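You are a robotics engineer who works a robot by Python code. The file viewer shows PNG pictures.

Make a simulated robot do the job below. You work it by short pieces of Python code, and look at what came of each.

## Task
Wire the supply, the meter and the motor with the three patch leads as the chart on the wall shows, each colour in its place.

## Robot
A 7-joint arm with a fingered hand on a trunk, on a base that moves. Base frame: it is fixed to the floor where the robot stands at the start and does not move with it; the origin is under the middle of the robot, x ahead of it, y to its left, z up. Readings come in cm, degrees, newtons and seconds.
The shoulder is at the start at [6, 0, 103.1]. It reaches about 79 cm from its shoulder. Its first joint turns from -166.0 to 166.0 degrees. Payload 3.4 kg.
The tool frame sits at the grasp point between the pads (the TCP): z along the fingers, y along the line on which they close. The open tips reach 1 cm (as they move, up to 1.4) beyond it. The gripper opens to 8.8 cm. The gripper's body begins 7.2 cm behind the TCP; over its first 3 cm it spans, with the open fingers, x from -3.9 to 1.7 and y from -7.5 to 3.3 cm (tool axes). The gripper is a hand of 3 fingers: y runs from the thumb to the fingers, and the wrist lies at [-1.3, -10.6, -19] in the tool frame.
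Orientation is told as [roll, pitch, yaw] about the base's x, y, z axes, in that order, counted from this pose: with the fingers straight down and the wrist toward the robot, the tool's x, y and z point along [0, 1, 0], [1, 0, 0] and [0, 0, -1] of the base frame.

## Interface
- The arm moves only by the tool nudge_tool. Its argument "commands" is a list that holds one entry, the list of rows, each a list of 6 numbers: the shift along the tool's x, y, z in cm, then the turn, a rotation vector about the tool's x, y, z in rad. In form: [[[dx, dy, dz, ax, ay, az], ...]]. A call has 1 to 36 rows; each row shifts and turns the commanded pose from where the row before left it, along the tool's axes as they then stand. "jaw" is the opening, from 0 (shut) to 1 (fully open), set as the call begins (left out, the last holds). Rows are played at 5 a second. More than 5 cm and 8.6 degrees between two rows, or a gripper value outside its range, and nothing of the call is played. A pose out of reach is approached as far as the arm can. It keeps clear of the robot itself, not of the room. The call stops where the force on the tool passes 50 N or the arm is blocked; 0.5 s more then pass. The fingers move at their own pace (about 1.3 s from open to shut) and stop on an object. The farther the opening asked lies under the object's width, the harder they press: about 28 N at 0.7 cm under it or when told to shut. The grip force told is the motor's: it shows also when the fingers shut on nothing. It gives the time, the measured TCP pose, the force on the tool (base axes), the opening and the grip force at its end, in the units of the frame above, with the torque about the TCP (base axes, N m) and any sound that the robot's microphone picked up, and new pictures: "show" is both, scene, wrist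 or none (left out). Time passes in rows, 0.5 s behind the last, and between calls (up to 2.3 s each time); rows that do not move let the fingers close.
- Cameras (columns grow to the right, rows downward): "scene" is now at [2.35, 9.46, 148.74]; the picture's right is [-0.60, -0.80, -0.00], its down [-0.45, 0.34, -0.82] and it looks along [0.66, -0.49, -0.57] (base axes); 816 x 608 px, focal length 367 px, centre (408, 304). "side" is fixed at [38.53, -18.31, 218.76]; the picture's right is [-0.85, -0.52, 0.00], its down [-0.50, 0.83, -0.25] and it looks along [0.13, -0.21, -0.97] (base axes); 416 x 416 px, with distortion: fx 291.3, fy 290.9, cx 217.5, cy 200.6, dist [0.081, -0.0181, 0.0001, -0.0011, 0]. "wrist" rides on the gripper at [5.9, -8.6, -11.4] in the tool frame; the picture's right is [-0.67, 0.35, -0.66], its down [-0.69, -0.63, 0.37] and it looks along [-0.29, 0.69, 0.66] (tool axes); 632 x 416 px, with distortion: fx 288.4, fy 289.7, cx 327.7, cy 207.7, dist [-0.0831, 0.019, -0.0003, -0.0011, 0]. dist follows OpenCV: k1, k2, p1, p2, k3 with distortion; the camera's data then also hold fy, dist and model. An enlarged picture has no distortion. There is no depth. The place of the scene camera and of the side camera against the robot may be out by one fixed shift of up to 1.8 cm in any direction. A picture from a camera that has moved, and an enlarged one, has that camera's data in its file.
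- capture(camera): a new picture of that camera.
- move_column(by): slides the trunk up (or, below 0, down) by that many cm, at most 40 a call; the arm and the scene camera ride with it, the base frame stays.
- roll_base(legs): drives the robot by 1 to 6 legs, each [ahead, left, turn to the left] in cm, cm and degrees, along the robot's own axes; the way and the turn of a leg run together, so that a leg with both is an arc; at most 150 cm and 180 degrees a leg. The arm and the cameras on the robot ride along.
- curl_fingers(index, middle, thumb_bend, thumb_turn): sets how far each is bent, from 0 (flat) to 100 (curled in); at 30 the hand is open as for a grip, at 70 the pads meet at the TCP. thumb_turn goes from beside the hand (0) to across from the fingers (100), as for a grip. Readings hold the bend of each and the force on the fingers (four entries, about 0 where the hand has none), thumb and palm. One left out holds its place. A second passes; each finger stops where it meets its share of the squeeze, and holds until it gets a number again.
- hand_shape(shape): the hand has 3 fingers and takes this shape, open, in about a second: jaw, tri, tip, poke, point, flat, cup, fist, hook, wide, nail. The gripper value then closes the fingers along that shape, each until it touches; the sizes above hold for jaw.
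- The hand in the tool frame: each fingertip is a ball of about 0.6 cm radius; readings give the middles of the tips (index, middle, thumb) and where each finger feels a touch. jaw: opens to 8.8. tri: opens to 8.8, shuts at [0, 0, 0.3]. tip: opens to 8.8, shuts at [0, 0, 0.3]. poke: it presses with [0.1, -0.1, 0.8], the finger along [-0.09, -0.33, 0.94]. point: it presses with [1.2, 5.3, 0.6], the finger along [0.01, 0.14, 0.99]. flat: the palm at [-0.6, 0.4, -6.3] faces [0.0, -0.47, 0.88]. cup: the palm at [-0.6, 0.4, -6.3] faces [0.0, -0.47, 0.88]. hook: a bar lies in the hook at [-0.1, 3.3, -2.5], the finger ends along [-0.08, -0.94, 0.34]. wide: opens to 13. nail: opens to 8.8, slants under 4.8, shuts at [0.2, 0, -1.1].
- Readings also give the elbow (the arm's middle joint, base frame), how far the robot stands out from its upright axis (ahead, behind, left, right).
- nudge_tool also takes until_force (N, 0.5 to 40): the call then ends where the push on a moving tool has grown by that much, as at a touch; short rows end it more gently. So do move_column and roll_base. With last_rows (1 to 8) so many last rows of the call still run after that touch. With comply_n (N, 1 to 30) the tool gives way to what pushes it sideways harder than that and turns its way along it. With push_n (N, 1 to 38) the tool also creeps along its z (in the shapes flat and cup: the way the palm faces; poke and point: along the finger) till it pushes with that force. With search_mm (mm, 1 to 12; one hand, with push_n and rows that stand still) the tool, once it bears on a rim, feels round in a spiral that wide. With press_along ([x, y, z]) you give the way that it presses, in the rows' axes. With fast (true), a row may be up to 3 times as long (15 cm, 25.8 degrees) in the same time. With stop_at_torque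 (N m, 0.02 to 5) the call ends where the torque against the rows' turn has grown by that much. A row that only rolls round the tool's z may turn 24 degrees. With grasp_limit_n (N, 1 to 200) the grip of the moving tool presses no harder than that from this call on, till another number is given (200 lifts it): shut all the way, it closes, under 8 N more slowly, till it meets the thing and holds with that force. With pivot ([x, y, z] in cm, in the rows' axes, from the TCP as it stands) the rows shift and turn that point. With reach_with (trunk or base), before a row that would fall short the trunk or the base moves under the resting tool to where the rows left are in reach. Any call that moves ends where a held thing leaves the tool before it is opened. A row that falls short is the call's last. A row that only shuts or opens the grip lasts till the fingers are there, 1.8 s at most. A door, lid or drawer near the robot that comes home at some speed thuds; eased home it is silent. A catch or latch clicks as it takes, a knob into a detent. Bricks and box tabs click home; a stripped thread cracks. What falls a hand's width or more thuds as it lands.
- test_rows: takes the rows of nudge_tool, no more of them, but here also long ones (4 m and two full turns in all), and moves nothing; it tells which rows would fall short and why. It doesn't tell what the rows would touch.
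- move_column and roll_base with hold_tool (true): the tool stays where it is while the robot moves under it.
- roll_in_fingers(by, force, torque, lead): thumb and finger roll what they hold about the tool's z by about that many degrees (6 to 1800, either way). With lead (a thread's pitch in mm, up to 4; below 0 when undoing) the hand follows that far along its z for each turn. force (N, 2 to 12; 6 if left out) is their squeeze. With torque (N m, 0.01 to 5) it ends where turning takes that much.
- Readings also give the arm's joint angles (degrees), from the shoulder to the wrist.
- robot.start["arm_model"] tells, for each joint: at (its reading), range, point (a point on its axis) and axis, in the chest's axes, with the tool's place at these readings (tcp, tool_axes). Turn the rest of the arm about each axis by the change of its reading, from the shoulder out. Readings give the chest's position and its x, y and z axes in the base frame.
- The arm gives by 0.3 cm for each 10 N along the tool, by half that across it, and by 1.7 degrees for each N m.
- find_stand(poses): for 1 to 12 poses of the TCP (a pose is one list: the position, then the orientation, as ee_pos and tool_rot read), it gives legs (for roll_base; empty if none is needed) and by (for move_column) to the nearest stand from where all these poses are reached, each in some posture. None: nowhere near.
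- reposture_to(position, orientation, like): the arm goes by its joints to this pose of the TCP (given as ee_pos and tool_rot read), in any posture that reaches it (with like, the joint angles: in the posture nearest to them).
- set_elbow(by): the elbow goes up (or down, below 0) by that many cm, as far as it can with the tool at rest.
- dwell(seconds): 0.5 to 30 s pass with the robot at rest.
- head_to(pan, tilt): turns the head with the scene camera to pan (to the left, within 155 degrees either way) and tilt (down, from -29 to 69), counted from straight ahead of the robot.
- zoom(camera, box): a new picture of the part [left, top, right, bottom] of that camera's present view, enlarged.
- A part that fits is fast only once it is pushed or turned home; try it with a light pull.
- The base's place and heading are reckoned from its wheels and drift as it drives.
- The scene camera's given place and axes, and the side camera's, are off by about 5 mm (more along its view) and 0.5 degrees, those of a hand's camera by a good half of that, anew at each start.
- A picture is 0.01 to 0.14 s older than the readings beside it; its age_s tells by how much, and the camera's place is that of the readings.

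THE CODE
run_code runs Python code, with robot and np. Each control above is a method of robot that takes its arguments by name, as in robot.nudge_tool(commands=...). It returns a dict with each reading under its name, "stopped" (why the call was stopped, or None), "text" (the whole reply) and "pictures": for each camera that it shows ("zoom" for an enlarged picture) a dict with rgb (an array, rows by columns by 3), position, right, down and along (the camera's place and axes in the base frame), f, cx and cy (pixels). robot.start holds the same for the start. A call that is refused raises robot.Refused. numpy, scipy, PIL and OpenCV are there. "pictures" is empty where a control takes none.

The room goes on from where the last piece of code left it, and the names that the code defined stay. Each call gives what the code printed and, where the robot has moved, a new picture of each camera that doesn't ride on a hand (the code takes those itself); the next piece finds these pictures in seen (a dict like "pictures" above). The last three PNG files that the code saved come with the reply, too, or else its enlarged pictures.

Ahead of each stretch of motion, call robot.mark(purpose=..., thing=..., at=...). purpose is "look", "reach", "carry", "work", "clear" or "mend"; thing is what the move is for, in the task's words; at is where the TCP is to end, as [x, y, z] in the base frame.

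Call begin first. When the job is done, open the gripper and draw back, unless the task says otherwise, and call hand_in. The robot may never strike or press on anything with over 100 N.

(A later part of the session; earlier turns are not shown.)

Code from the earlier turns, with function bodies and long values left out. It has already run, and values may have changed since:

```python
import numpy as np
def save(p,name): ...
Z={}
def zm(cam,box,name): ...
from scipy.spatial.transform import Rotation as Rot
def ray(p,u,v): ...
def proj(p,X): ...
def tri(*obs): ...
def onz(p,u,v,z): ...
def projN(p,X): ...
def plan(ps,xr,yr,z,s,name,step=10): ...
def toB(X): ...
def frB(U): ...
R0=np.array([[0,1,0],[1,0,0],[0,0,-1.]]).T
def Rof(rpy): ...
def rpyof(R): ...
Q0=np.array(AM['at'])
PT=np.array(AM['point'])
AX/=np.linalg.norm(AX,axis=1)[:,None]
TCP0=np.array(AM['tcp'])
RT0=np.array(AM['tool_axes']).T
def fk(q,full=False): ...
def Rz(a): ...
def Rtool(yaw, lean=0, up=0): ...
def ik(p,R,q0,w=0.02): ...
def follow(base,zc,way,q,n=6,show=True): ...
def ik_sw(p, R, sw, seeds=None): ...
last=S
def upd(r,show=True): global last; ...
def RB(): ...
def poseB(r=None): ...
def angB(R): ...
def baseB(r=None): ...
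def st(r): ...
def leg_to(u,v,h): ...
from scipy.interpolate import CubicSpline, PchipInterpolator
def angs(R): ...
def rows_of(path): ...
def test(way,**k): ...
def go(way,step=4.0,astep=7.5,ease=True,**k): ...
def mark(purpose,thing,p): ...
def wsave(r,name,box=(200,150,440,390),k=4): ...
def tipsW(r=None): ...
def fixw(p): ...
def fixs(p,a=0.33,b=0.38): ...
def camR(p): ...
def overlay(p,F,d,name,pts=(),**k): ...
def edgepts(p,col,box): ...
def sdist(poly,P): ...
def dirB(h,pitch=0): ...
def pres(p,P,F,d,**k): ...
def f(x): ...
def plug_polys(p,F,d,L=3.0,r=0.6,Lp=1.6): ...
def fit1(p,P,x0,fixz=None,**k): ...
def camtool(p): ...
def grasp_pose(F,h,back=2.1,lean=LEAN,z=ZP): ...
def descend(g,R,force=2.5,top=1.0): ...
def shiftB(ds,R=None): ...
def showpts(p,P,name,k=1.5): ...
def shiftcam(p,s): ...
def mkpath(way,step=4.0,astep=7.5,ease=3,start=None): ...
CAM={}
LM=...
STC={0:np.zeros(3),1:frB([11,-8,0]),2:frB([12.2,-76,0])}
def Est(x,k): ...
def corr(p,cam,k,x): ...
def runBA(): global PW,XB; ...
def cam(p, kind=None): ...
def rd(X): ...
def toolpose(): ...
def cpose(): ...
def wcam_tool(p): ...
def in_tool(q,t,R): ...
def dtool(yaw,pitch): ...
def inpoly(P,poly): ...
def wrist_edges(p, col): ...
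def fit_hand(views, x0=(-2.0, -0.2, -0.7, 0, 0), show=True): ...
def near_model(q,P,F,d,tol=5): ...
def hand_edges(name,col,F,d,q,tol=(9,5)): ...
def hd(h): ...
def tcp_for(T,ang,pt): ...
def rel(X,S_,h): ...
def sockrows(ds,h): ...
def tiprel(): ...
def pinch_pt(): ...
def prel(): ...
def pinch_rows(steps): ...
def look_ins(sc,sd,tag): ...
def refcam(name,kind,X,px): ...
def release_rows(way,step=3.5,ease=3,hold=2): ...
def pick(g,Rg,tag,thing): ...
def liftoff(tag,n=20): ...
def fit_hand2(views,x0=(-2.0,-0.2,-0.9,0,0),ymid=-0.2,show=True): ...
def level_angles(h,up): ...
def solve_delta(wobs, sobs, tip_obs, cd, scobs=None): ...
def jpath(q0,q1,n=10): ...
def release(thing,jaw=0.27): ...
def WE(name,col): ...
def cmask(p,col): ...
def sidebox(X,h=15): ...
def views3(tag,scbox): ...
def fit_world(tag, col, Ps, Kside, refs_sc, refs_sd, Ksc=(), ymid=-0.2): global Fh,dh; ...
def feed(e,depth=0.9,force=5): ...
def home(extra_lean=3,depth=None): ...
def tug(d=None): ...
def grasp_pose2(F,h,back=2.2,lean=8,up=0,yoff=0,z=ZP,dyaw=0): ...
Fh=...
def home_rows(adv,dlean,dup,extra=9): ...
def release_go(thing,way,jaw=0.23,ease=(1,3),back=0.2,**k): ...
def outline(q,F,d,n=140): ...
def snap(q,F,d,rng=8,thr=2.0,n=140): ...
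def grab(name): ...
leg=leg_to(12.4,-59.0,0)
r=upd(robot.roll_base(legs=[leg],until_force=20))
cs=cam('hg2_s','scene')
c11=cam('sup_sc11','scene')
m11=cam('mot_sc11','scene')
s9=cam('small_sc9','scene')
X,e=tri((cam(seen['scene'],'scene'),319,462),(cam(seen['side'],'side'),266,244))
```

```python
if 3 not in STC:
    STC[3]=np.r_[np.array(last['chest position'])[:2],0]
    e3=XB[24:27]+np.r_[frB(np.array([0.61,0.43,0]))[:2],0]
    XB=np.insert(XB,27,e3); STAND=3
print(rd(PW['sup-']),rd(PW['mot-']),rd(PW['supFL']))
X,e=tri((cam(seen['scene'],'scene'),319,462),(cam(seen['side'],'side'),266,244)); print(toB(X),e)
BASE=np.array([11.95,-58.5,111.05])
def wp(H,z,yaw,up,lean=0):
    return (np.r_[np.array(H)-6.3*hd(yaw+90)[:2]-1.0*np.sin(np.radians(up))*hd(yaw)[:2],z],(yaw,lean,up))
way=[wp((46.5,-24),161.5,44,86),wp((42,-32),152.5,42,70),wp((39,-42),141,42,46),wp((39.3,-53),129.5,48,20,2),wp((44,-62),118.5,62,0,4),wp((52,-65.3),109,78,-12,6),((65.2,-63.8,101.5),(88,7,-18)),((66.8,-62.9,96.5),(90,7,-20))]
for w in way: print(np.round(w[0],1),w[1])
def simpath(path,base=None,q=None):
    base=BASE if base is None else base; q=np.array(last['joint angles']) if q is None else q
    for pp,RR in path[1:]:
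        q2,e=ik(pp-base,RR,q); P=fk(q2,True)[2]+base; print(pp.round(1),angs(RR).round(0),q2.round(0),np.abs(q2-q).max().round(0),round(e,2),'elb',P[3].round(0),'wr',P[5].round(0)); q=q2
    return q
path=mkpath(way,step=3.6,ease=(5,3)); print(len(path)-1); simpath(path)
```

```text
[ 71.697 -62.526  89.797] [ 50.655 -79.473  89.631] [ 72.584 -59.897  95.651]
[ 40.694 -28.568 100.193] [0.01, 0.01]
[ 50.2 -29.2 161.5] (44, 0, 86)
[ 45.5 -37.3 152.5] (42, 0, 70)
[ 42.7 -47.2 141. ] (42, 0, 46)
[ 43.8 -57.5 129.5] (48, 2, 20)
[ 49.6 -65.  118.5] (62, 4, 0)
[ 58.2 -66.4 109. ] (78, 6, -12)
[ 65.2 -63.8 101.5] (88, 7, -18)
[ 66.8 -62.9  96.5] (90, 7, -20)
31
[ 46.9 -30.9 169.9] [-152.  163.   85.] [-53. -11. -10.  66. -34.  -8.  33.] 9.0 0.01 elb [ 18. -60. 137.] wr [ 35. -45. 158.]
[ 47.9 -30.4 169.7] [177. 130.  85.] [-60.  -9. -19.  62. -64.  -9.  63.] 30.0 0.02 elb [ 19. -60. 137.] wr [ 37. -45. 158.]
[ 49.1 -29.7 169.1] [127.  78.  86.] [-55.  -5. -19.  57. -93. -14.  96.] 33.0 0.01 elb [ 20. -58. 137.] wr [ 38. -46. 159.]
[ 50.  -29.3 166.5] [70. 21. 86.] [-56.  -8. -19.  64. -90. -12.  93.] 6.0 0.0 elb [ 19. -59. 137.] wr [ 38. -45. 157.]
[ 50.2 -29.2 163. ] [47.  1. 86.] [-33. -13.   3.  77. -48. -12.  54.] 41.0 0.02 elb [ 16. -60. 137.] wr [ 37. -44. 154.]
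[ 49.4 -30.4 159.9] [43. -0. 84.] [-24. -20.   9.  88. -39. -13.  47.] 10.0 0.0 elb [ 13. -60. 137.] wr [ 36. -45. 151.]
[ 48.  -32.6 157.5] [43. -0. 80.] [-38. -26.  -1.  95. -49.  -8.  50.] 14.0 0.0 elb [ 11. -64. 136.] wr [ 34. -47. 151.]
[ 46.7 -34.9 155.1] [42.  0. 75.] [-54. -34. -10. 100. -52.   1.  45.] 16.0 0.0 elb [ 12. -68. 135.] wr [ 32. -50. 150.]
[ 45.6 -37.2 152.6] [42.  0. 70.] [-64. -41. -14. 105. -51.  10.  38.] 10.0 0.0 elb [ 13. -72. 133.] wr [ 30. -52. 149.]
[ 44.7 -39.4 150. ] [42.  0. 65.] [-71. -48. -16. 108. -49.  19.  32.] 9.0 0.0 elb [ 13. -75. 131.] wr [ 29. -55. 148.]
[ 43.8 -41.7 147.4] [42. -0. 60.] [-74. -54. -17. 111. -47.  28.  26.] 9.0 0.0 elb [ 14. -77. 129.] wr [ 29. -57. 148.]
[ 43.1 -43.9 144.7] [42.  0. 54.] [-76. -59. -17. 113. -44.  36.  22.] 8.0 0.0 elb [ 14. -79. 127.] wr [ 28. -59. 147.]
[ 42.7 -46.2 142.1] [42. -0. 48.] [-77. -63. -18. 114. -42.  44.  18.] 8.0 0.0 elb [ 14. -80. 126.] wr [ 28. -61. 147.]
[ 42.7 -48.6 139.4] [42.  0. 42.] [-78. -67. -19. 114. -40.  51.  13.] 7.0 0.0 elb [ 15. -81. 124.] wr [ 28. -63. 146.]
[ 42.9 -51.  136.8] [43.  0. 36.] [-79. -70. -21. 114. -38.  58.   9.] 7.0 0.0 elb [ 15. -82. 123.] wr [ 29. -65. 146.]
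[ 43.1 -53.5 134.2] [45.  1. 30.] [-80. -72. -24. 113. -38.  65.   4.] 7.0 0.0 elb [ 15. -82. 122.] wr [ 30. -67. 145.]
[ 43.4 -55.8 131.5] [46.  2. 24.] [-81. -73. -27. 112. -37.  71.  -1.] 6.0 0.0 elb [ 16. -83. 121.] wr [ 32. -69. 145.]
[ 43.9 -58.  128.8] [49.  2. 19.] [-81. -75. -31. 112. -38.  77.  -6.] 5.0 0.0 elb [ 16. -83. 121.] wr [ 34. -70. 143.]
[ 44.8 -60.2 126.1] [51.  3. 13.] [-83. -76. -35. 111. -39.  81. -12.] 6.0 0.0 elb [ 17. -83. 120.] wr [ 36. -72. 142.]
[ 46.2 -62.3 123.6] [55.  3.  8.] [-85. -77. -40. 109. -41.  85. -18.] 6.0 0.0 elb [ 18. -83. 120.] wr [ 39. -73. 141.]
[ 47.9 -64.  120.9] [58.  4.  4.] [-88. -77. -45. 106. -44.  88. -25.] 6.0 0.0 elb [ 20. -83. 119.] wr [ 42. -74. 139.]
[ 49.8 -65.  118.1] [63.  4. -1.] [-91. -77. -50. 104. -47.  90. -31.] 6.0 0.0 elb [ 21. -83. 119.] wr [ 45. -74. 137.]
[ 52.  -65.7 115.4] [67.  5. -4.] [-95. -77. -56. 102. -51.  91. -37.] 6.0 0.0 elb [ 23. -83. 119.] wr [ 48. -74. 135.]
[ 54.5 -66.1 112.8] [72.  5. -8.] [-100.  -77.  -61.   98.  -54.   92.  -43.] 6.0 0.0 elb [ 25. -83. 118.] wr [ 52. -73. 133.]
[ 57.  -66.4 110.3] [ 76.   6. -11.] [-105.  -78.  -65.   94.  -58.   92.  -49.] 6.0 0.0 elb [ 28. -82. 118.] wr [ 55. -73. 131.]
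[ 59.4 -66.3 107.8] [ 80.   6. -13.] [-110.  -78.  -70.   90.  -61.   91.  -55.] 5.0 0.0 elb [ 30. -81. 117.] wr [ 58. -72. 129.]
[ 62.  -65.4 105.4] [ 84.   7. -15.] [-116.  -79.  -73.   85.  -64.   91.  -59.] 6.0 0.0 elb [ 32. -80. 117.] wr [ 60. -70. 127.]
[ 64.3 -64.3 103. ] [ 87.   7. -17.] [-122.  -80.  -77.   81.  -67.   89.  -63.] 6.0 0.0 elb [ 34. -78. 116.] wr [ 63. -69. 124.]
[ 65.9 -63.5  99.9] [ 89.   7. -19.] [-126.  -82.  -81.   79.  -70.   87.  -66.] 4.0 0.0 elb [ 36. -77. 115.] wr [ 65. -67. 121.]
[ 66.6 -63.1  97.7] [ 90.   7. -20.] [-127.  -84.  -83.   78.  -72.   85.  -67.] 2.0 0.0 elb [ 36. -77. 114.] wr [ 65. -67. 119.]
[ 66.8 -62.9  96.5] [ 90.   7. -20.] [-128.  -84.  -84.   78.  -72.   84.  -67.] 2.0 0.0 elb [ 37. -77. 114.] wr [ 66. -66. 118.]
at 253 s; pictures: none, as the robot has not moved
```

```python
def angs2(R,near):
    a=angs(R); b=np.array([a[0]+180,a[1]+180,180-a[2]]); best=None
    for c in (a,b):
        c=c+360*np.round((np.array(near,float)-c)/360)
        if best is None or np.abs(c-near).sum()<np.abs(best-near).sum(): best=c
    return best
def mkpath2(way,a0,step=4.0,astep=7.5,ease=(3,3),start=None):
    p0,Rs=start or cpose(); a0=np.array(a0,float); dR=Rot.from_matrix(Rtool(*a0).T@Rs).as_rotvec()
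    P=np.array([p0]+[w[0] for w in way],float); A=np.array([a0]+[w[1] for w in way],float)
    d=np.maximum(np.maximum(np.linalg.norm(np.diff(P,axis=0),axis=1)/step,np.linalg.norm(np.diff(A,axis=0),axis=1)/astep),1e-3)
    s=np.r_[0,np.cumsum(d)]; fp=PchipInterpolator(s,P); fa=PchipInterpolator(s,A)
    ss=np.linspace(0,s[-1],400); PP=fp(ss); RR=Rot.from_matrix([Rtool(*a) for a in fa(ss)])
    c=np.r_[0,np.cumsum(np.maximum(np.maximum(np.linalg.norm(np.diff(PP,axis=0),axis=1)/step,np.degrees((RR[:-1].inv()*RR[1:]).magnitude())/astep),1e-9))]
    L=c[-1]; e=ease
    for n in range(1,200):
        w=np.minimum(1,np.minimum((np.arange(n)+1)/e[0],(n-np.arange(n))/e[1]))
        if w.sum()>=L: break
    t=np.interp(np.cumsum(w)/w.sum()*L,c,ss)
    return [(p0,Rs)]+[(fp(x),Rtool(*fa(x))@Rot.from_rotvec(dR*max(0,1-x/s[1])).as_matrix()) for x in t]
START=cpose(); print(START[0],np.degrees(Rot.from_matrix(Rtool(44.9,0,94.9).T@START[1]).as_rotvec()))
way=[wp((46.5,-24.5),160.5,56,84),wp((43,-32),151.5,72,64,-3),wp((41,-42),140.5,85,42,-8),wp((41.5,-53),129,90,20,-10),wp((45.5,-62),118,90,0,-6),wp((53,-65.3),108.5,90,-13,1),((65.2,-63.8,101.5),(90,6,-19)),((66.6,-62.9,96.5),(90,7,-20))]
for w in way: print(np.round(w[0],1),w[1])
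path=mkpath2(way,(44.9,0,94.9),step=3.3,ease=(5,3),start=START); print(len(path)-1); simpath(path)
```

```text
[ 46.419 -31.119 169.87 ] [ 0.001 -0.001 -0.125]
[ 51.2 -28.8 160.5] (56, 0, 84)
[ 48.7 -34.8 151.5] (72, -3, 64)
[ 47.2 -43.2 140.5] (85, -8, 42)
[ 47.8 -53.3 129. ] (90, -10, 20)
[ 51.8 -62.  118. ] (90, -6, 0)
[ 59.3 -65.1 108.5] (90, 1, -13)
[ 65.2 -63.8 101.5] (90, 6, -19)
[ 66.6 -62.9  96.5] (90, 7, -20)
32
[ 46.8 -30.8 169.4] [-136.  179.   85.] [-45. -12.  -4.  68. -26.  -9.  27.] 1.0 0.0 elb [ 17. -60. 137.] wr [ 35. -45. 157.]
[ 47.5 -30.3 168.5] [-135.  178.   86.] [-48. -12.  -7.  69. -29. -10.  31.] 3.0 0.0 elb [ 17. -60. 137.] wr [ 36. -44. 157.]
[ 48.6 -29.7 167. ] [-134.  178.   88.] [-52. -11. -11.  71. -35. -12.  38.] 7.0 0.0 elb [ 18. -60. 137.] wr [ 37. -44. 156.]
[ 50.  -29.2 164.8] [126.  75.  90.] [-56. -11. -17.  74. -46. -15.  49.] 12.0 0.0 elb [ 18. -60. 137.] wr [ 39. -45. 154.]
[ 51.  -28.9 161.8] [54.  0. 86.] [-57. -11. -21.  77. -60. -20.  65.] 16.0 0.0 elb [ 18. -61. 137.] wr [ 41. -46. 153.]
[ 51.  -29.2 158.7] [59. -0. 81.] [-56. -13. -23.  81. -74. -26.  80.] 15.0 0.0 elb [ 18. -62. 137.] wr [ 42. -47. 151.]
[ 50.3 -30.7 156.3] [63. -1. 75.] [-54. -15. -25.  84. -86. -35.  93.] 13.0 0.0 elb [ 17. -62. 137.] wr [ 42. -50. 151.]
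[ 49.5 -32.6 154.2] [68. -2. 70.] [-52. -16. -28.  84. -93. -45. 102.] 10.0 0.0 elb [ 17. -63. 137.] wr [ 43. -53. 151.]
[ 48.8 -34.6 151.8] [72. -3. 65.] [-50. -16. -32.  84. -97. -56. 107.] 11.0 0.0 elb [ 17. -63. 137.] wr [ 44. -56. 150.]
[ 48.3 -36.4 149.2] [75. -4. 59.] [ -50.  -14.  -37.   83. -100.  -67.  109.] 11.0 0.0 elb [ 17. -63. 137.] wr [ 45. -58. 150.]
[ 47.8 -38.4 146.6] [79. -5. 54.] [ -49.  -12.  -42.   83. -101.  -78.  110.] 11.0 0.0 elb [ 18. -62. 137.] wr [ 47. -60. 149.]
[ 47.5 -40.3 144.1] [82. -7. 49.] [ -48.   -9.  -46.   81. -101.  -88.  109.] 10.0 0.0 elb [ 19. -61. 137.] wr [ 48. -62. 148.]
[ 47.2 -42.4 141.5] [84. -8. 44.] [ -46.   -6.  -50.   81. -102.  -97.  108.] 9.0 0.0 elb [ 20. -61. 137.] wr [ 49. -63. 148.]
[ 47.2 -44.4 139. ] [86. -8. 39.] [ -44.   -3.  -53.   80. -104. -104.  106.] 7.0 0.0 elb [ 20. -60. 137.] wr [ 50. -65. 147.]
[ 47.3 -46.6 136.6] [87. -9. 34.] [ -42.   -0.  -55.   80. -106. -110.  102.] 6.0 0.0 elb [ 21. -59. 137.] wr [ 51. -66. 146.]
[ 47.4 -48.8 134.2] [89. -9. 30.] [ -38.    3.  -55.   80. -109. -115.   98.] 5.0 0.0 elb [ 22. -59. 137.] wr [ 51. -67. 145.]
[ 47.6 -50.9 131.8] [ 90. -10.  25.] [  15.    3.   -1.   80. -117. -115.   95.] 54.0 0.08 elb [ 23. -60. 137.] wr [ 52. -68. 144.]
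[ 47.8 -53.1 129.3] [ 90. -10.  21.] [  30.    4.   13.   81. -124. -115.   91.] 14.0 0.01 elb [ 23. -60. 137.] wr [ 52. -69. 143.]
[ 48.1 -55.2 126.9] [ 90. -10.  16.] [  30.    5.   12.   82. -130. -114.   87.] 6.0 0.0 elb [ 23. -61. 137.] wr [ 53. -70. 142.]
[ 48.9 -57.3 124.5] [90. -9. 11.] [  30.    7.   11.   82. -135. -112.   83.] 6.0 0.0 elb [ 24. -61. 137.] wr [ 53. -71. 141.]
[ 49.8 -59.3 122.1] [90. -8.  7.] [  30.    8.   11.   83. -141. -109.   79.] 5.0 0.0 elb [ 24. -61. 136.] wr [ 54. -72. 139.]
[ 51.  -61.1 119.7] [90. -7.  3.] [  30.   10.   10.   83. -146. -105.   76.] 5.0 0.0 elb [ 25. -62. 136.] wr [ 54. -73. 138.]
[ 52.3 -62.4 117.1] [90. -5. -1.] [  29.   12.   10.   84. -150. -100.   74.] 5.0 0.0 elb [ 26. -62. 136.] wr [ 55. -73. 136.]
[ 54.1 -63.6 114.6] [90. -4. -5.] [  28.   14.   10.   84. -153.  -95.   72.] 5.0 0.0 elb [ 27. -63. 135.] wr [ 57. -72. 134.]
[ 56.1 -64.4 112.2] [90. -2. -9.] [  27.   18.   10.   83. -156.  -90.   71.] 5.0 0.0 elb [ 28. -63. 135.] wr [ 58. -72. 132.]
[ 58.2 -65.  109.8] [ 90.   0. -12.] [  25.   21.   10.   82. -159.  -85.   71.] 5.0 0.0 elb [ 30. -63. 134.] wr [ 59. -72. 130.]
[ 60.4 -65.  107.3] [ 90.   2. -14.] [  23.   24.   10.   82. -161.  -79.   71.] 5.0 0.0 elb [ 31. -63. 133.] wr [ 61. -71. 128.]
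[ 62.6 -64.6 105. ] [ 90.   4. -17.] [  21.   28.   10.   80. -163.  -74.   71.] 5.0 0.0 elb [ 33. -63. 132.] wr [ 63. -69. 126.]
[ 64.6 -64.  102.6] [ 90.   6. -19.] [  17.   32.    8.   78. -164.  -70.   71.] 5.0 0.0 elb [ 34. -63. 131.] wr [ 64. -68. 124.]
[ 65.9 -63.5  99.6] [ 90.   7. -20.] [  15.   35.    6.   78. -164.  -65.   71.] 5.0 0.0 elb [ 35. -63. 130.] wr [ 65. -67. 121.]
[ 66.4 -63.1  97.6] [ 90.   7. -20.] [  14.   38.    6.   78. -164.  -62.   70.] 3.0 0.0 elb [ 36. -63. 130.] wr [ 65. -67. 119.]
[ 66.6 -62.9  96.5] [ 90.   7. -20.] [  14.   39.    6.   79. -164.  -61.   70.] 1.0 0.0 elb [ 37. -63. 129.] wr [ 66. -66. 118.]
at 253 s; pictures: none, as the robot has not moved
```

```python
way=[wp((46.5,-24.5),161.5,39,76),wp((44,-31),152.5,48,54,-3),wp((42.5,-41),141.5,68,36,-8),wp((42.5,-52),130,84,16,-10),wp((46,-61.5),118.5,90,-2,-6),wp((53,-65.3),108.5,90,-14,1),((65.2,-63.8,101.5),(90,6,-19)),((66.6,-62.9,96.5),(90,7,-20))]
for w in way: print(np.round(w[0],1),w[1])
path=mkpath2(way,(44.9,0,94.9),step=3.3,astep=6,ease=(4,3),start=START); print(len(path)-1); simpath(path)
```

```text
[ 49.7 -30.  161.5] (39, 0, 76)
[ 48.1 -35.8 152.5] (48, -3, 54)
[ 48.1 -43.9 141.5] (68, -8, 36)
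[ 48.7 -52.9 130. ] (84, -10, 16)
[ 52.3 -61.5 118.5] (90, -6, -2)
[ 59.3 -65.1 108.5] (90, 1, -14)
[ 65.2 -63.8 101.5] (90, 6, -19)
[ 66.6 -62.9  96.5] (90, 7, -20)
33
[ 46.8 -30.9 169.3] [-138.  178.   86.] [-42. -12.  -1.  68. -23.  -7.  25.] 3.0 0.0 elb [ 16. -60. 137.] wr [ 35. -45. 158.]
[ 47.5 -30.6 168.1] [-143.  175.   89.] [-39. -13.   2.  69. -22.  -5.  24.] 3.0 0.0 elb [ 16. -60. 137.] wr [ 35. -44. 157.]
[ 48.4 -30.2 166.3] [42.  1. 87.] [-36. -13.   4.  71. -22.  -2.  23.] 3.0 0.0 elb [ 16. -60. 137.] wr [ 35. -44. 157.]
[ 49.4 -30.  163.8] [40.  0. 81.] [-38. -14.   2.  73. -22.   3.  22.] 5.0 0.0 elb [ 16. -60. 137.] wr [ 34. -44. 156.]
[ 49.7 -30.  161.3] [39. -0. 75.] [-44. -15.  -1.  75. -20.   8.  18.] 5.0 0.0 elb [ 16. -61. 137.] wr [ 34. -44. 156.]
[ 49.4 -30.7 159. ] [40. -0. 70.] [-53. -18.  -8.  77. -15.  14.  11.] 9.0 0.0 elb [ 16. -63. 137.] wr [ 34. -46. 156.]
[ 48.9 -32.1 157. ] [42. -1. 64.] [-62. -22. -16.  79. -10.  20.   4.] 9.0 0.0 elb [ 16. -65. 136.] wr [ 34. -48. 156.]
[ 48.4 -33.8 155. ] [45. -2. 60.] [-70. -26. -22.  81.  -7.  26.  -3.] 7.0 0.0 elb [ 16. -67. 136.] wr [ 34. -50. 155.]
[ 48.2 -35.5 153. ] [47. -3. 55.] [-76. -30. -27.  82.  -4.  32.  -8.] 6.0 0.0 elb [ 17. -69. 135.] wr [ 35. -53. 155.]
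[ 48.1 -37.1 150.7] [51. -4. 51.] [-81. -33. -31.  83.  -1.  38. -13.] 6.0 0.0 elb [ 18. -70. 134.] wr [ 37. -55. 154.]
[ 48.1 -38.6 148.6] [54. -5. 47.] [-86. -37. -36.  84.   0.  43. -18.] 6.0 0.0 elb [ 19. -72. 134.] wr [ 38. -57. 154.]
[ 48.1 -40.1 146.5] [59. -6. 44.] [-91. -40. -40.  84.   2.  49. -22.] 6.0 0.0 elb [ 21. -73. 133.] wr [ 40. -59. 153.]
[ 48.1 -41.7 144.4] [63. -7. 41.] [-95. -43. -44.  84.   2.  55. -26.] 6.0 0.0 elb [ 22. -74. 132.] wr [ 42. -61. 152.]
[ 48.1 -43.4 142.2] [67. -8. 37.] [-98. -46. -48.  83.   3.  62. -29.] 7.0 0.0 elb [ 23. -75. 131.] wr [ 44. -63. 151.]
[ 48.1 -45.2 139.8] [71. -8. 33.] [-100.  -48.  -51.   82.    2.   69.  -32.] 7.0 0.0 elb [ 24. -76. 130.] wr [ 46. -64. 150.]
[ 48.2 -47.1 137.4] [75. -9. 29.] [-102.  -49.  -54.   80.    1.   76.  -35.] 7.0 0.0 elb [ 25. -76. 130.] wr [ 47. -66. 149.]
[ 48.3 -49.  135. ] [ 78. -10.  25.] [-105.  -51.  -57.   79.   -0.   82.  -38.] 7.0 0.0 elb [ 26. -76. 129.] wr [ 49. -67. 147.]
[ 48.5 -51.  132.4] [ 82. -10.  20.] [-106.  -52.  -60.   78.   -2.   88.  -41.] 6.0 0.0 elb [ 26. -76. 128.] wr [ 51. -68. 146.]
[ 48.7 -53.  129.9] [ 84. -10.  16.] [-106.  -53.  -62.   78.   -5.   93.  -44.] 4.0 0.0 elb [ 27. -77. 128.] wr [ 52. -69. 145.]
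[ 49.1 -55.  127.4] [ 86. -10.  12.] [-106.  -54.  -65.   79.   -8.   96.  -47.] 3.0 0.0 elb [ 27. -77. 128.] wr [ 53. -69. 143.]
[ 49.8 -57.1 124.9] [88. -9.  8.] [-106.  -55.  -67.   80.  -11.   98.  -51.] 4.0 0.0 elb [ 27. -77. 127.] wr [ 53. -70. 142.]
[ 50.7 -59.  122.5] [89. -8.  4.] [-106.  -56.  -69.   80.  -16.  100.  -55.] 4.0 0.0 elb [ 27. -78. 127.] wr [ 54. -71. 140.]
[ 51.7 -60.7 119.9] [90. -7. -0.] [-106.  -56.  -72.   81.  -20.  100.  -59.] 4.0 0.0 elb [ 27. -78. 126.] wr [ 55. -71. 139.]
[ 52.9 -62.1 117.3] [90. -5. -4.] [-107.  -57.  -75.   83.  -24.   98.  -62.] 4.0 0.0 elb [ 27. -78. 126.] wr [ 56. -71. 137.]
[ 54.5 -63.3 114.7] [90. -4. -7.] [-108.  -58.  -78.   83.  -29.   96.  -65.] 5.0 0.0 elb [ 28. -78. 126.] wr [ 57. -72. 135.]
[ 56.3 -64.3 112.3] [ 90.  -2. -10.] [-110.  -59.  -81.   83.  -33.   93.  -68.] 4.0 0.0 elb [ 29. -78. 125.] wr [ 58. -71. 133.]
[ 58.3 -65.  109.8] [ 90.   0. -13.] [-112.  -60.  -84.   83.  -38.   90.  -70.] 4.0 0.0 elb [ 30. -78. 124.] wr [ 60. -71. 131.]
[ 60.4 -65.  107.3] [ 90.   2. -15.] [-115.  -61.  -88.   82.  -42.   87.  -71.] 4.0 0.0 elb [ 31. -78. 124.] wr [ 61. -70. 128.]
[ 62.6 -64.6 105. ] [ 90.   4. -17.] [-120.  -63.  -91.   80.  -45.   84.  -72.] 4.0 0.0 elb [ 33. -77. 123.] wr [ 63. -69. 126.]
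[ 64.6 -64.  102.5] [ 90.   6. -19.] [-124.  -65.  -94.   78.  -49.   80.  -73.] 4.0 0.0 elb [ 34. -76. 122.] wr [ 64. -68. 124.]
[ 65.9 -63.5  99.6] [ 90.   7. -20.] [-126.  -67.  -97.   78.  -52.   77.  -73.] 4.0 0.0 elb [ 35. -76. 121.] wr [ 65. -67. 121.]
[ 66.4 -63.1  97.5] [ 90.   7. -20.] [-127.  -69.  -99.   78.  -53.   74.  -73.] 2.0 0.0 elb [ 36. -76. 120.] wr [ 65. -67. 119.]
[ 66.6 -62.9  96.5] [ 90.   7. -20.] [-128.  -70. -100.   79.  -54.   73.  -72.] 1.0 0.0 elb [ 36. -76. 120.] wr [ 66. -66. 118.]
at 253 s; pictures: none, as the robot has not moved
```

```python
import time
def rodr(a,t):
    K=np.array([[0,-a[2],a[1]],[a[2],0,-a[0]],[-a[1],a[0],0]]); return np.eye(3)+np.sin(t)*K+(1-np.cos(t))*K@K
def fkJ(q):
    R=np.eye(3); t=np.zeros(3); P=np.zeros((7,3)); W=np.zeros((7,3)); th=np.radians(q-Q0)
    for i in range(7):
        P[i]=R@PT[i]+t; W[i]=R@AX[i]; Ri=rodr(AX[i],th[i]); t=t+R@(PT[i]-Ri@PT[i]); R=R@Ri
    p=R@TCP0+t; return p,R@RT0,np.vstack([np.cross(W,p-P).T,30*W.T]),P
def track(path,q,base,lam=1.0,it=2):
    Q=[q.copy()]; E=[]
    for pp,RR in path[1:]:
        for k in range(it):
            p,R,J,P=fkJ(q); M=RR@R.T; e=np.r_[pp-base-p,15*np.array([M[2,1]-M[1,2],M[0,2]-M[2,0],M[1,0]-M[0,1]])]
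            q=q+np.degrees(J.T@np.linalg.solve(J@J.T+lam**2*np.eye(6),e))*(0.5 if k==0 and it>2 else 1)
        Q.append(q.copy()); E.append(np.linalg.norm(e))
    return np.array(Q),np.array(E)
Hv=[-24.5,-31,-41,-52,-61.5]; Hz=[161.5,152.5,141.5,130,118.5]
def mk(x):
    x=x.reshape(5,4); w=[wp((x[i,3],Hv[i]),Hz[i],x[i,0],x[i,1],x[i,2]) for i in range(5)]
    return w+[wp((53.5,-65.3),108.5,90,-14,1),((65.2,-63.8,101.5),(90,6,-19)),((66.6,-62.9,96.5),(90,7,-20))]
def quick(way,n=4):
    P=np.array([START[0]]+[w[0] for w in way],float); A=np.array([(44.9,0,94.9)]+[w[1] for w in way],float); s=np.arange(len(P)); ss=np.linspace(0,len(P)-1,n*(len(P)-1)+1)
    PP=PchipInterpolator(s,P)(ss); AA=PchipInterpolator(s,A)(ss)
    return [(p,rodr([0,0,1],np.radians(a[0]))@R0@rodr([1,0,0],-np.radians(a[2]))@rodr([0,1,0],-np.radians(a[1]))) for p,a in zip(PP,AA)],AA
qS=np.array(last['joint angles']); qT=ik_sw(np.array([66.6,-62.9,96.5])-BASE,Rtool(90,7,-20),0)[0]; print(qT.round(0))
def cost(x):
    path,AA=quick(mk(x)); Q,E=track(path,qS,BASE,it=3); D=np.diff(Q,axis=0); X=x.reshape(5,4)
    c=(D**2).sum()/40+((Q[-1]-qT)**2).sum()/60+(np.maximum(0,np.abs(Q[:,5])-105)**2).sum()/2+(np.maximum(0,45-Q[:,3])**2).sum()/4+20*(np.maximum(0,E-0.3)**2).sum()
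    c+=(np.diff(AA,2,axis=0)**2).sum()/6+((X[:,3]-[46,44,43,43,46])**2).sum()*1.2+(X[:,2]**2).sum()/40+(np.maximum(0,X[:,3]-47.5)**2).sum()*20
    return c
x=np.array([[45,80,-3,47],[70,60,-8,46],[88,38,-10,45],[90,18,-10,45],[90,0,-6,47]],float).ravel(); sg=np.tile([6,4,4,1.0],5)
t0=time.time(); rs=np.random.RandomState(0); best=(cost(x),x); print(best[0],time.time()-t0)
mu=x.copy()
while time.time()-t0<45:
    Xs=mu+sg*rs.randn(40,20); cs_=np.array([cost(a) for a in Xs]); i=np.argsort(cs_)[:8]; mu=Xs[i].mean(0); sg=0.75*sg+0.25*Xs[i].std(0)*1.15
    if cs_[i[0]]<best[0]: best=(cs_[i[0]],Xs[i[0]])
print(best[0],cost(mu)); print(mu.reshape(5,4).round(1))
path=mkpath2(mk(mu),(44.9,0,94.9),step=3.3,astep=6,ease=(4,3),start=START); print(len(path)-1); simpath(path)
```

```text
[   9.   39.    0.   79.   20.   61. -112.]
1340.4534699443725 0.06592106819152832
181.41255599304793 174.06093016904194
[[37.3 63.1  4.9 45.9]
 [54.7 38.3  0.6 46.3]
 [69.4 35.9 -6.  43.6]
 [68.7 12.3 -3.5 43. ]
 [81.2 -5.9 -4.1 45.9]]
36
[ 46.5 -31.  169.6] [-138.  178.   86.] [-41. -12.  -0.  67. -23.  -6.  25.] 4.0 0.0 elb [ 16. -60. 137.] wr [ 34. -45. 158.]
[ 46.7 -30.8 169.1] [-141.  177.   89.] [-34. -13.   6.  67. -21.  -3.  23.] 7.0 0.0 elb [ 16. -60. 137.] wr [ 34. -44. 158.]
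[ 47.  -30.6 168.2] [44.  4. 88.] [-26. -13.  12.  66. -21.   2.  24.] 8.0 0.0 elb [ 16. -59. 137.] wr [ 33. -44. 158.]
[ 47.4 -30.3 167. ] [40.  4. 83.] [-23. -13.  16.  64. -24.   9.  25.] 7.0 0.0 elb [ 15. -59. 137.] wr [ 32. -43. 159.]
[ 47.9 -30.2 165.5] [38.  4. 77.] [-24. -12.  17.  62. -24.  17.  23.] 8.0 0.0 elb [ 16. -58. 137.] wr [ 31. -43. 159.]
[ 48.4 -30.1 164. ] [38.  5. 71.] [-26. -11.  17.  60. -23.  24.  20.] 7.0 0.0 elb [ 16. -58. 137.] wr [ 31. -43. 160.]
[ 48.9 -30.1 162.2] [37.  5. 65.] [-27.  -9.  16.  57. -20.  31.  16.] 7.0 0.0 elb [ 17. -58. 137.] wr [ 31. -43. 161.]
[ 49.3 -30.2 160.5] [38.  5. 60.] [-28.  -7.  15.  54. -15.  38.  11.] 7.0 0.0 elb [ 18. -58. 137.] wr [ 32. -43. 161.]
[ 49.8 -30.7 159. ] [40.  4. 54.] [-29.  -6.  11.  51.  -6.  44.   3.] 10.0 0.0 elb [ 18. -58. 137.] wr [ 33. -44. 162.]
[ 50.2 -31.5 157.7] [43.  4. 49.] [-29.  -4.   7.  48.   5.  50.  -5.] 11.0 0.0 elb [ 19. -57. 137.] wr [ 35. -46. 162.]
[ 50.6 -32.4 156.3] [46.  3. 45.] [-27.  -2.   4.  45.  16.  57. -13.] 11.0 0.0 elb [ 20. -57. 137.] wr [ 36. -48. 162.]
[ 50.9 -33.6 154.8] [50.  2. 41.] [-23.  -0.   0.  43.  27.  63. -20.] 11.0 0.0 elb [ 21. -57. 137.] wr [ 38. -50. 162.]
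[ 51.1 -35.1 152.7] [54.  1. 38.] [-20.  -1.  -4.  48.  39.  67. -29.] 12.0 0.0 elb [ 21. -58. 137.] wr [ 40. -52. 161.]
[ 50.8 -36.9 150. ] [59. -1. 37.] [-19.  -5.  -9.  58.  51.  70. -40.] 12.0 0.0 elb [ 19. -59. 137.] wr [ 42. -55. 159.]
[ 50.3 -38.8 147.5] [63. -3. 37.] [-18.  -7. -13.  66.  60.  76. -49.] 9.0 0.0 elb [ 19. -59. 137.] wr [ 44. -58. 156.]
[ 49.8 -40.9 145. ] [67. -5. 37.] [-17.  -8. -17.  72.  65.  81. -56.] 7.0 0.0 elb [ 18. -60. 137.] wr [ 45. -60. 154.]
[ 49.4 -42.9 142.5] [69. -6. 36.] [-16.  -9. -20.  78.  67.  86. -62.] 6.0 0.0 elb [ 18. -60. 137.] wr [ 45. -62. 151.]
[ 49.2 -45.1 140. ] [69. -6. 35.] [-14. -10. -22.  83.  67.  88. -67.] 5.0 0.0 elb [ 17. -60. 137.] wr [ 45. -64. 149.]
[ 49.  -47.3 137.6] [69. -5. 31.] [-13. -11. -23.  85.  63.  91. -69.] 4.0 0.0 elb [ 17. -60. 137.] wr [ 45. -66. 148.]
[ 48.9 -49.6 135.3] [69. -5. 25.] [-12. -11. -24.  86.  58.  93. -71.] 5.0 0.0 elb [ 17. -60. 137.] wr [ 45. -67. 148.]
[ 48.8 -51.8 133.1] [69. -4. 19.] [-11. -10. -24.  87.  52.  95. -73.] 6.0 0.0 elb [ 17. -60. 137.] wr [ 45. -68. 147.]
[ 48.8 -54.  130.6] [69. -4. 14.] [-10. -10. -25.  88.  47.  96. -76.] 5.0 0.0 elb [ 17. -60. 137.] wr [ 46. -69. 147.]
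[ 48.9 -56.  128.1] [69. -4.  9.] [ -9.  -8. -26.  89.  43.  96. -80.] 4.0 0.0 elb [ 18. -60. 137.] wr [ 46. -69. 145.]
[ 49.5 -58.  125.6] [72. -4.  4.] [ -8.  -5. -27.  89.  40.  98. -85.] 5.0 0.0 elb [ 19. -60. 137.] wr [ 48. -70. 144.]
[ 50.3 -59.9 123. ] [75. -4.  0.] [ -7.  -0. -28.  88.  37.  99. -91.] 6.0 0.0 elb [ 21. -60. 137.] wr [ 50. -71. 142.]
[ 51.4 -61.5 120.4] [79. -4. -4.] [ -6.   5. -28.  87.  35.  99. -97.] 6.0 0.0 elb [ 23. -60. 137.] wr [ 52. -71. 140.]
[ 52.6 -62.7 117.6] [82. -4. -7.] [  -6.    9.  -28.   86.   33.   97. -103.] 5.0 0.0 elb [ 25. -59. 136.] wr [ 54. -71. 138.]
[ 54.3 -63.7 115. ] [85. -3. -9.] [  -5.   13.  -28.   85.   32.   95. -108.] 5.0 0.0 elb [ 27. -59. 136.] wr [ 56. -71. 135.]
[ 56.4 -64.5 112.6] [ 88.  -2. -11.] [  -4.   18.  -28.   83.   32.   92. -112.] 5.0 0.0 elb [ 29. -59. 135.] wr [ 58. -71. 133.]
[ 58.5 -65.  110.1] [ 90.  -0. -13.] [  -4.   23.  -27.   81.   32.   89. -116.] 4.0 0.0 elb [ 31. -59. 134.] wr [ 60. -71. 131.]
[ 60.5 -65.  107.6] [ 90.   2. -15.] [  -4.   26.  -26.   80.   33.   84. -117.] 4.0 0.0 elb [ 32. -59. 133.] wr [ 61. -70. 129.]
[ 62.7 -64.6 105.2] [ 90.   4. -17.] [  -5.   30.  -26.   79.   33.   79. -118.] 5.0 0.0 elb [ 34. -59. 132.] wr [ 63. -69. 126.]
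[ 64.6 -64.  102.6] [ 90.   6. -19.] [  -5.   34.  -25.   78.   34.   74. -119.] 5.0 0.0 elb [ 35. -58. 131.] wr [ 64. -68. 124.]
[ 65.9 -63.5  99.6] [ 90.   7. -20.] [  -6.   37.  -24.   78.   35.   70. -120.] 5.0 0.0 elb [ 36. -58. 130.] wr [ 65. -67. 121.]
[ 66.4 -63.1  97.6] [ 90.   7. -20.] [  -6.   40.  -23.   78.   36.   67. -121.] 3.0 0.0 elb [ 37. -58. 129.] wr [ 65. -67. 119.]
[ 66.6 -62.9  96.5] [ 90.   7. -20.] [  -6.   41.  -23.   79.   36.   65. -121.] 1.0 0.0 elb [ 37. -58. 129.] wr [ 66. -66. 118.]
at 253 s; pictures: none, as the robot has not moved
```

```python
way=[wp((46,-24.5),161.5,37.5,63,4),wp((46,-31),152.5,55,39,0),wp((43.6,-41),141.5,66,30,-5),wp((43,-52),130,72,12,-5),wp((46,-61.5),118.5,81,-5,-3),wp((53,-65.2),108.5,89,-14,2)]
path=mkpath2(way,(44.9,0,94.9),step=3.1,astep=5.8,ease=(3,3),start=START); print(len(path)-1); qe=simpath(path)
Q,E=track(path,qS,BASE,lam=2.0,it=4); print(Q[::4].round(0),Q[-1].round(0))
print(robot.test_rows(commands=[rows_of(path)])['text'])
```

```text
32
[ 46.6 -31.  169.5] [-138.  178.   87.] [-40. -12.   0.  67. -23.  -6.  24.] 5.0 0.0 elb [ 16. -60. 137.] wr [ 34. -45. 158.]
[ 46.8 -30.7 168.8] [-157.  162.   90.] [-33. -12.   7.  67. -21.  -2.  24.] 7.0 0.0 elb [ 16. -59. 137.] wr [ 33. -44. 158.]
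[ 47.3 -30.4 167.7] [41.  3. 85.] [-27. -12.  12.  65. -24.   5.  25.] 7.0 0.0 elb [ 16. -59. 137.] wr [ 33. -44. 159.]
[ 47.7 -30.2 166.4] [39.  3. 80.] [-28. -12.  14.  63. -25.  13.  24.] 7.0 0.0 elb [ 16. -59. 137.] wr [ 32. -43. 159.]
[ 48.2 -30.1 164.9] [38.  4. 74.] [-29. -11.  13.  61. -24.  20.  21.] 7.0 0.0 elb [ 16. -59. 137.] wr [ 32. -43. 160.]
[ 48.7 -30.  163.2] [38.  4. 69.] [-31. -10.  13.  58. -21.  27.  17.] 7.0 0.0 elb [ 17. -58. 137.] wr [ 32. -43. 160.]
[ 49.1 -30.  161.5] [38.  4. 63.] [-32.  -8.  12.  56. -18.  34.  13.] 7.0 0.0 elb [ 17. -58. 137.] wr [ 32. -43. 161.]
[ 49.6 -30.4 159.8] [39.  4. 57.] [-34.  -7.   9.  54. -10.  39.   6.] 8.0 0.0 elb [ 18. -58. 137.] wr [ 33. -44. 161.]
[ 49.9 -31.1 158.4] [42.  3. 53.] [-34.  -6.   4.  52.   2.  44.  -3.] 12.0 0.0 elb [ 18. -58. 137.] wr [ 34. -46. 161.]
[ 50.3 -31.9 157. ] [45.  2. 49.] [-34.  -5.  -1.  50.  14.  50. -11.] 12.0 0.0 elb [ 19. -58. 137.] wr [ 36. -47. 162.]
[ 50.6 -33.  155.5] [49.  2. 45.] [-33.  -4.  -6.  49.  25.  56. -19.] 11.0 0.0 elb [ 20. -58. 137.] wr [ 37. -49. 162.]
[ 50.7 -34.2 153.8] [53.  1. 41.] [-30.  -3. -10.  49.  35.  63. -26.] 10.0 0.0 elb [ 20. -58. 137.] wr [ 39. -51. 161.]
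[ 50.8 -35.8 151.5] [56. -1. 38.] [-29.  -3. -14.  53.  44.  68. -33.] 8.0 0.0 elb [ 20. -58. 137.] wr [ 41. -53. 160.]
[ 50.4 -37.7 149. ] [59. -2. 36.] [-28.  -6. -17.  60.  50.  72. -40.] 7.0 0.0 elb [ 19. -59. 137.] wr [ 42. -56. 158.]
[ 49.9 -39.6 146.7] [62. -3. 34.] [-27.  -8. -20.  66.  54.  76. -46.] 6.0 0.0 elb [ 18. -60. 137.] wr [ 43. -58. 156.]
[ 49.5 -41.6 144.4] [64. -4. 32.] [-26. -10. -23.  72.  56.  80. -52.] 5.0 0.0 elb [ 17. -60. 137.] wr [ 44. -60. 155.]
[ 49.2 -43.6 142. ] [66. -5. 31.] [-26. -11. -26.  76.  57.  84. -56.] 5.0 0.0 elb [ 17. -61. 137.] wr [ 44. -62. 153.]
[ 49.1 -45.6 139.7] [67. -5. 28.] [-25. -11. -28.  79.  56.  87. -61.] 4.0 0.0 elb [ 17. -61. 137.] wr [ 45. -63. 151.]
[ 49.  -47.7 137.4] [68. -5. 24.] [-24. -10. -30.  81.  55.  91. -64.] 4.0 0.0 elb [ 17. -61. 137.] wr [ 45. -65. 150.]
[ 49.  -49.8 135.1] [69. -5. 21.] [-23.  -9. -32.  82.  52.  94. -68.] 4.0 0.0 elb [ 17. -61. 137.] wr [ 46. -66. 149.]
[ 48.9 -51.8 132.8] [70. -5. 17.] [-21.  -8. -33.  83.  49.  96. -72.] 4.0 0.0 elb [ 18. -61. 137.] wr [ 47. -67. 148.]
[ 48.9 -53.8 130.4] [72. -5. 13.] [-20.  -7. -35.  85.  46.  98. -77.] 4.0 0.0 elb [ 18. -60. 137.] wr [ 47. -68. 146.]
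[ 49.1 -55.8 128. ] [73. -5.  9.] [-19.  -5. -36.  86.  44. 100. -82.] 5.0 0.0 elb [ 19. -60. 137.] wr [ 48. -69. 145.]
[ 49.6 -57.7 125.7] [75. -5.  5.] [-18.  -2. -38.  87.  41. 101. -87.] 5.0 0.0 elb [ 20. -60. 137.] wr [ 49. -70. 143.]
[ 50.3 -59.6 123.3] [77. -4.  1.] [-17.   1. -39.  87.  39. 101. -93.] 6.0 0.0 elb [ 22. -60. 137.] wr [ 50. -71. 142.]
[ 51.3 -61.2 120.9] [79. -4. -2.] [-16.   4. -39.  87.  37. 100. -98.] 6.0 0.0 elb [ 23. -59. 137.] wr [ 52. -71. 140.]
[ 52.3 -62.5 118.3] [81. -3. -5.] [ -15.    8.  -40.   87.   35.   97. -103.] 5.0 0.0 elb [ 25. -59. 136.] wr [ 53. -72. 138.]
[ 53.7 -63.4 115.7] [83. -2. -8.] [ -15.   12.  -39.   88.   34.   95. -108.] 5.0 0.0 elb [ 26. -59. 136.] wr [ 55. -71. 136.]
[ 55.4 -64.2 113.2] [ 85.  -1. -10.] [ -14.   16.  -39.   87.   35.   92. -112.] 4.0 0.0 elb [ 28. -58. 135.] wr [ 56. -71. 134.]
[ 57.3 -64.8 110.8] [ 87.   1. -12.] [ -13.   20.  -38.   85.   35.   89. -116.] 4.0 0.0 elb [ 30. -58. 135.] wr [ 58. -71. 132.]
[ 58.6 -65.  109.3] [ 88.   2. -13.] [ -12.   23.  -37.   84.   36.   87. -119.] 3.0 0.0 elb [ 31. -58. 134.] wr [ 59. -71. 130.]
[ 59.3 -65.1 108.5] [ 89.   2. -14.] [ -12.   25.  -37.   84.   37.   86. -120.] 2.0 0.0 elb [ 32. -58. 134.] wr [ 60. -71. 130.]
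[[ -45.  -12.   -3.   67.  -25.   -8.   27.]
 [ -26.  -12.   15.   63.  -23.   12.   22.]
 [ -32.   -7.   10.   54.  -10.   39.    6.]
 [ -31.   -3.  -11.   49.   35.   63.  -26.]
 [ -27.  -10.  -23.   72.   56.   80.  -52.]
 [ -23.  -10.  -32.   82.   52.   94.  -68.]
 [ -19.   -2.  -38.   87.   41.  101.  -87.]
 [ -15.   12.  -40.   88.   35.   95. -108.]
 [ -12.   25.  -38.   84.   37.   86. -120.]] [ -12.   25.  -38.   84.   37.   86. -120.]
every row is in reach
fingertips at the last pose, as now bent (base frame): [[32.7, -80.5, 109.2], [33.7, -80.8, 113.3], [32.2, -82.3, 109.8]]
at 253 s; pictures: scene, side
```

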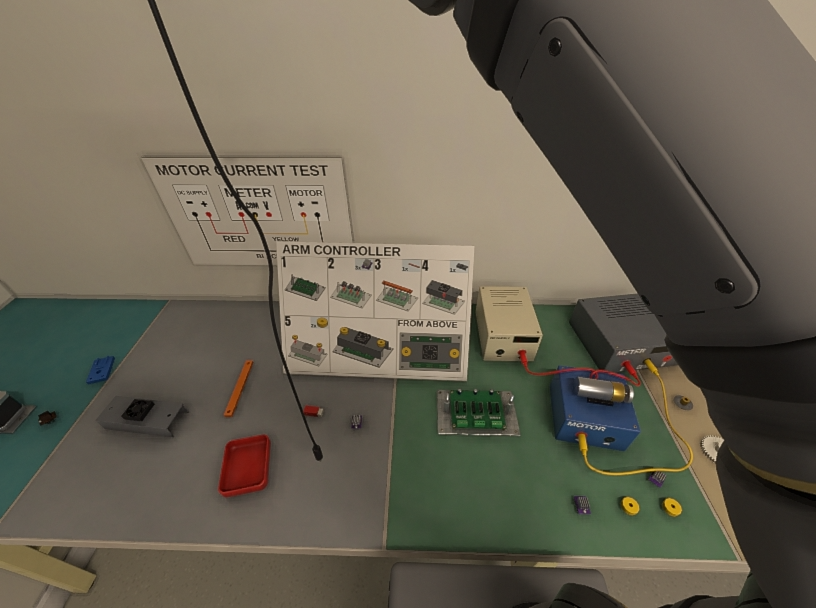

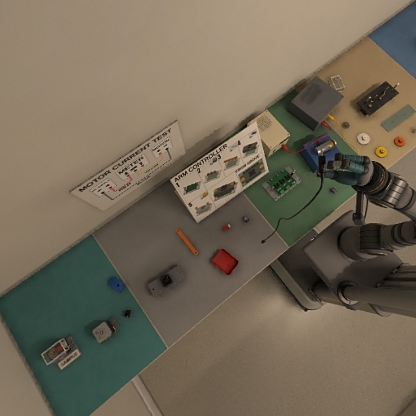

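```python
mark('carry','black lead to supply −',path[-1][0])
r=upd(robot.nudge_tool(commands=[rows_of(path)],show='wrist')); wsave(r,'w58'); print(r['finger forces'],r.get('touch'),r.get('sound'),r['fingertips'])
zm('wrist',[285,222,365,302],'w58z3')
```

```text
t 260.6 stop None | B [ 59.037 -64.994 108.42 ] xaxis [-0.999  0.006 -0.032] zaxis [ 0.03  -0.244 -0.969] | F(B) [ 0.104 -0.281 -0.1  ] gap 0.38 gf 8.9
   q [-11.8, 24.4, -36.3, 83.8, 36.1, 85.7, -119.4] elb [ 31.255 -58.116 133.41 ] chest [ 12.036 -58.476 110.83 ] -0.5101121309164824
[9.2, 0.1, 0.0, 0.0, 8.4, 0.0] [[0.06, 0.38, -0.79], None, [0.07, -0.71, -0.68]] None [[0.31, 0.72, -0.96], [-0.64, -0.26, -5.02], [0.12, -1.12, -1.1]]
at 261 s; pictures: scene, side, w58.png, w58z3.png
```

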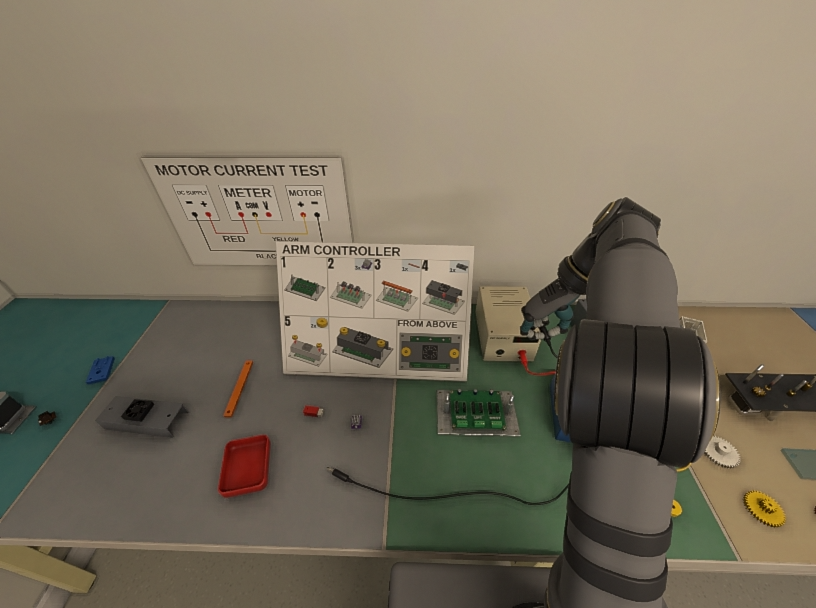

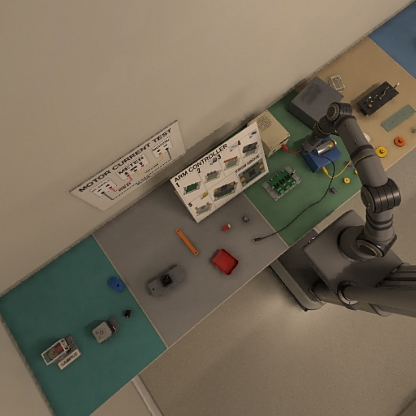

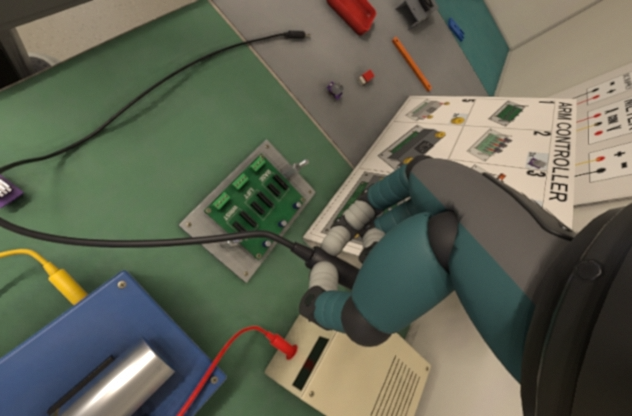

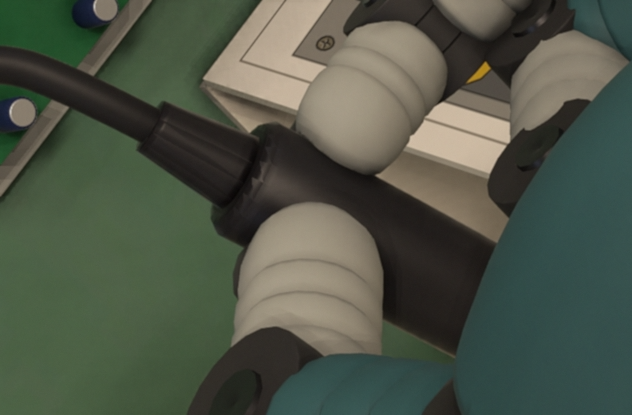

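```python
t,Rt,_=toolpose()
zm('scene',[515,305,580,355],'h_sc'); zm('side',sidebox(t+Rt@Fh),'h_sd')
showpts(Z['h_sd'],np.zeros((0,2)),'a.png',2); showpts(Z['h_sc'],np.zeros((0,2)),'b.png',1)
zm('side',[285,150,365,230],'c_sd'); showpts(Z['c_sd'],np.zeros((0,2)),'c.png',2)
```

```text
at 262 s; pictures: b.png, c_sd.png, c.png
```

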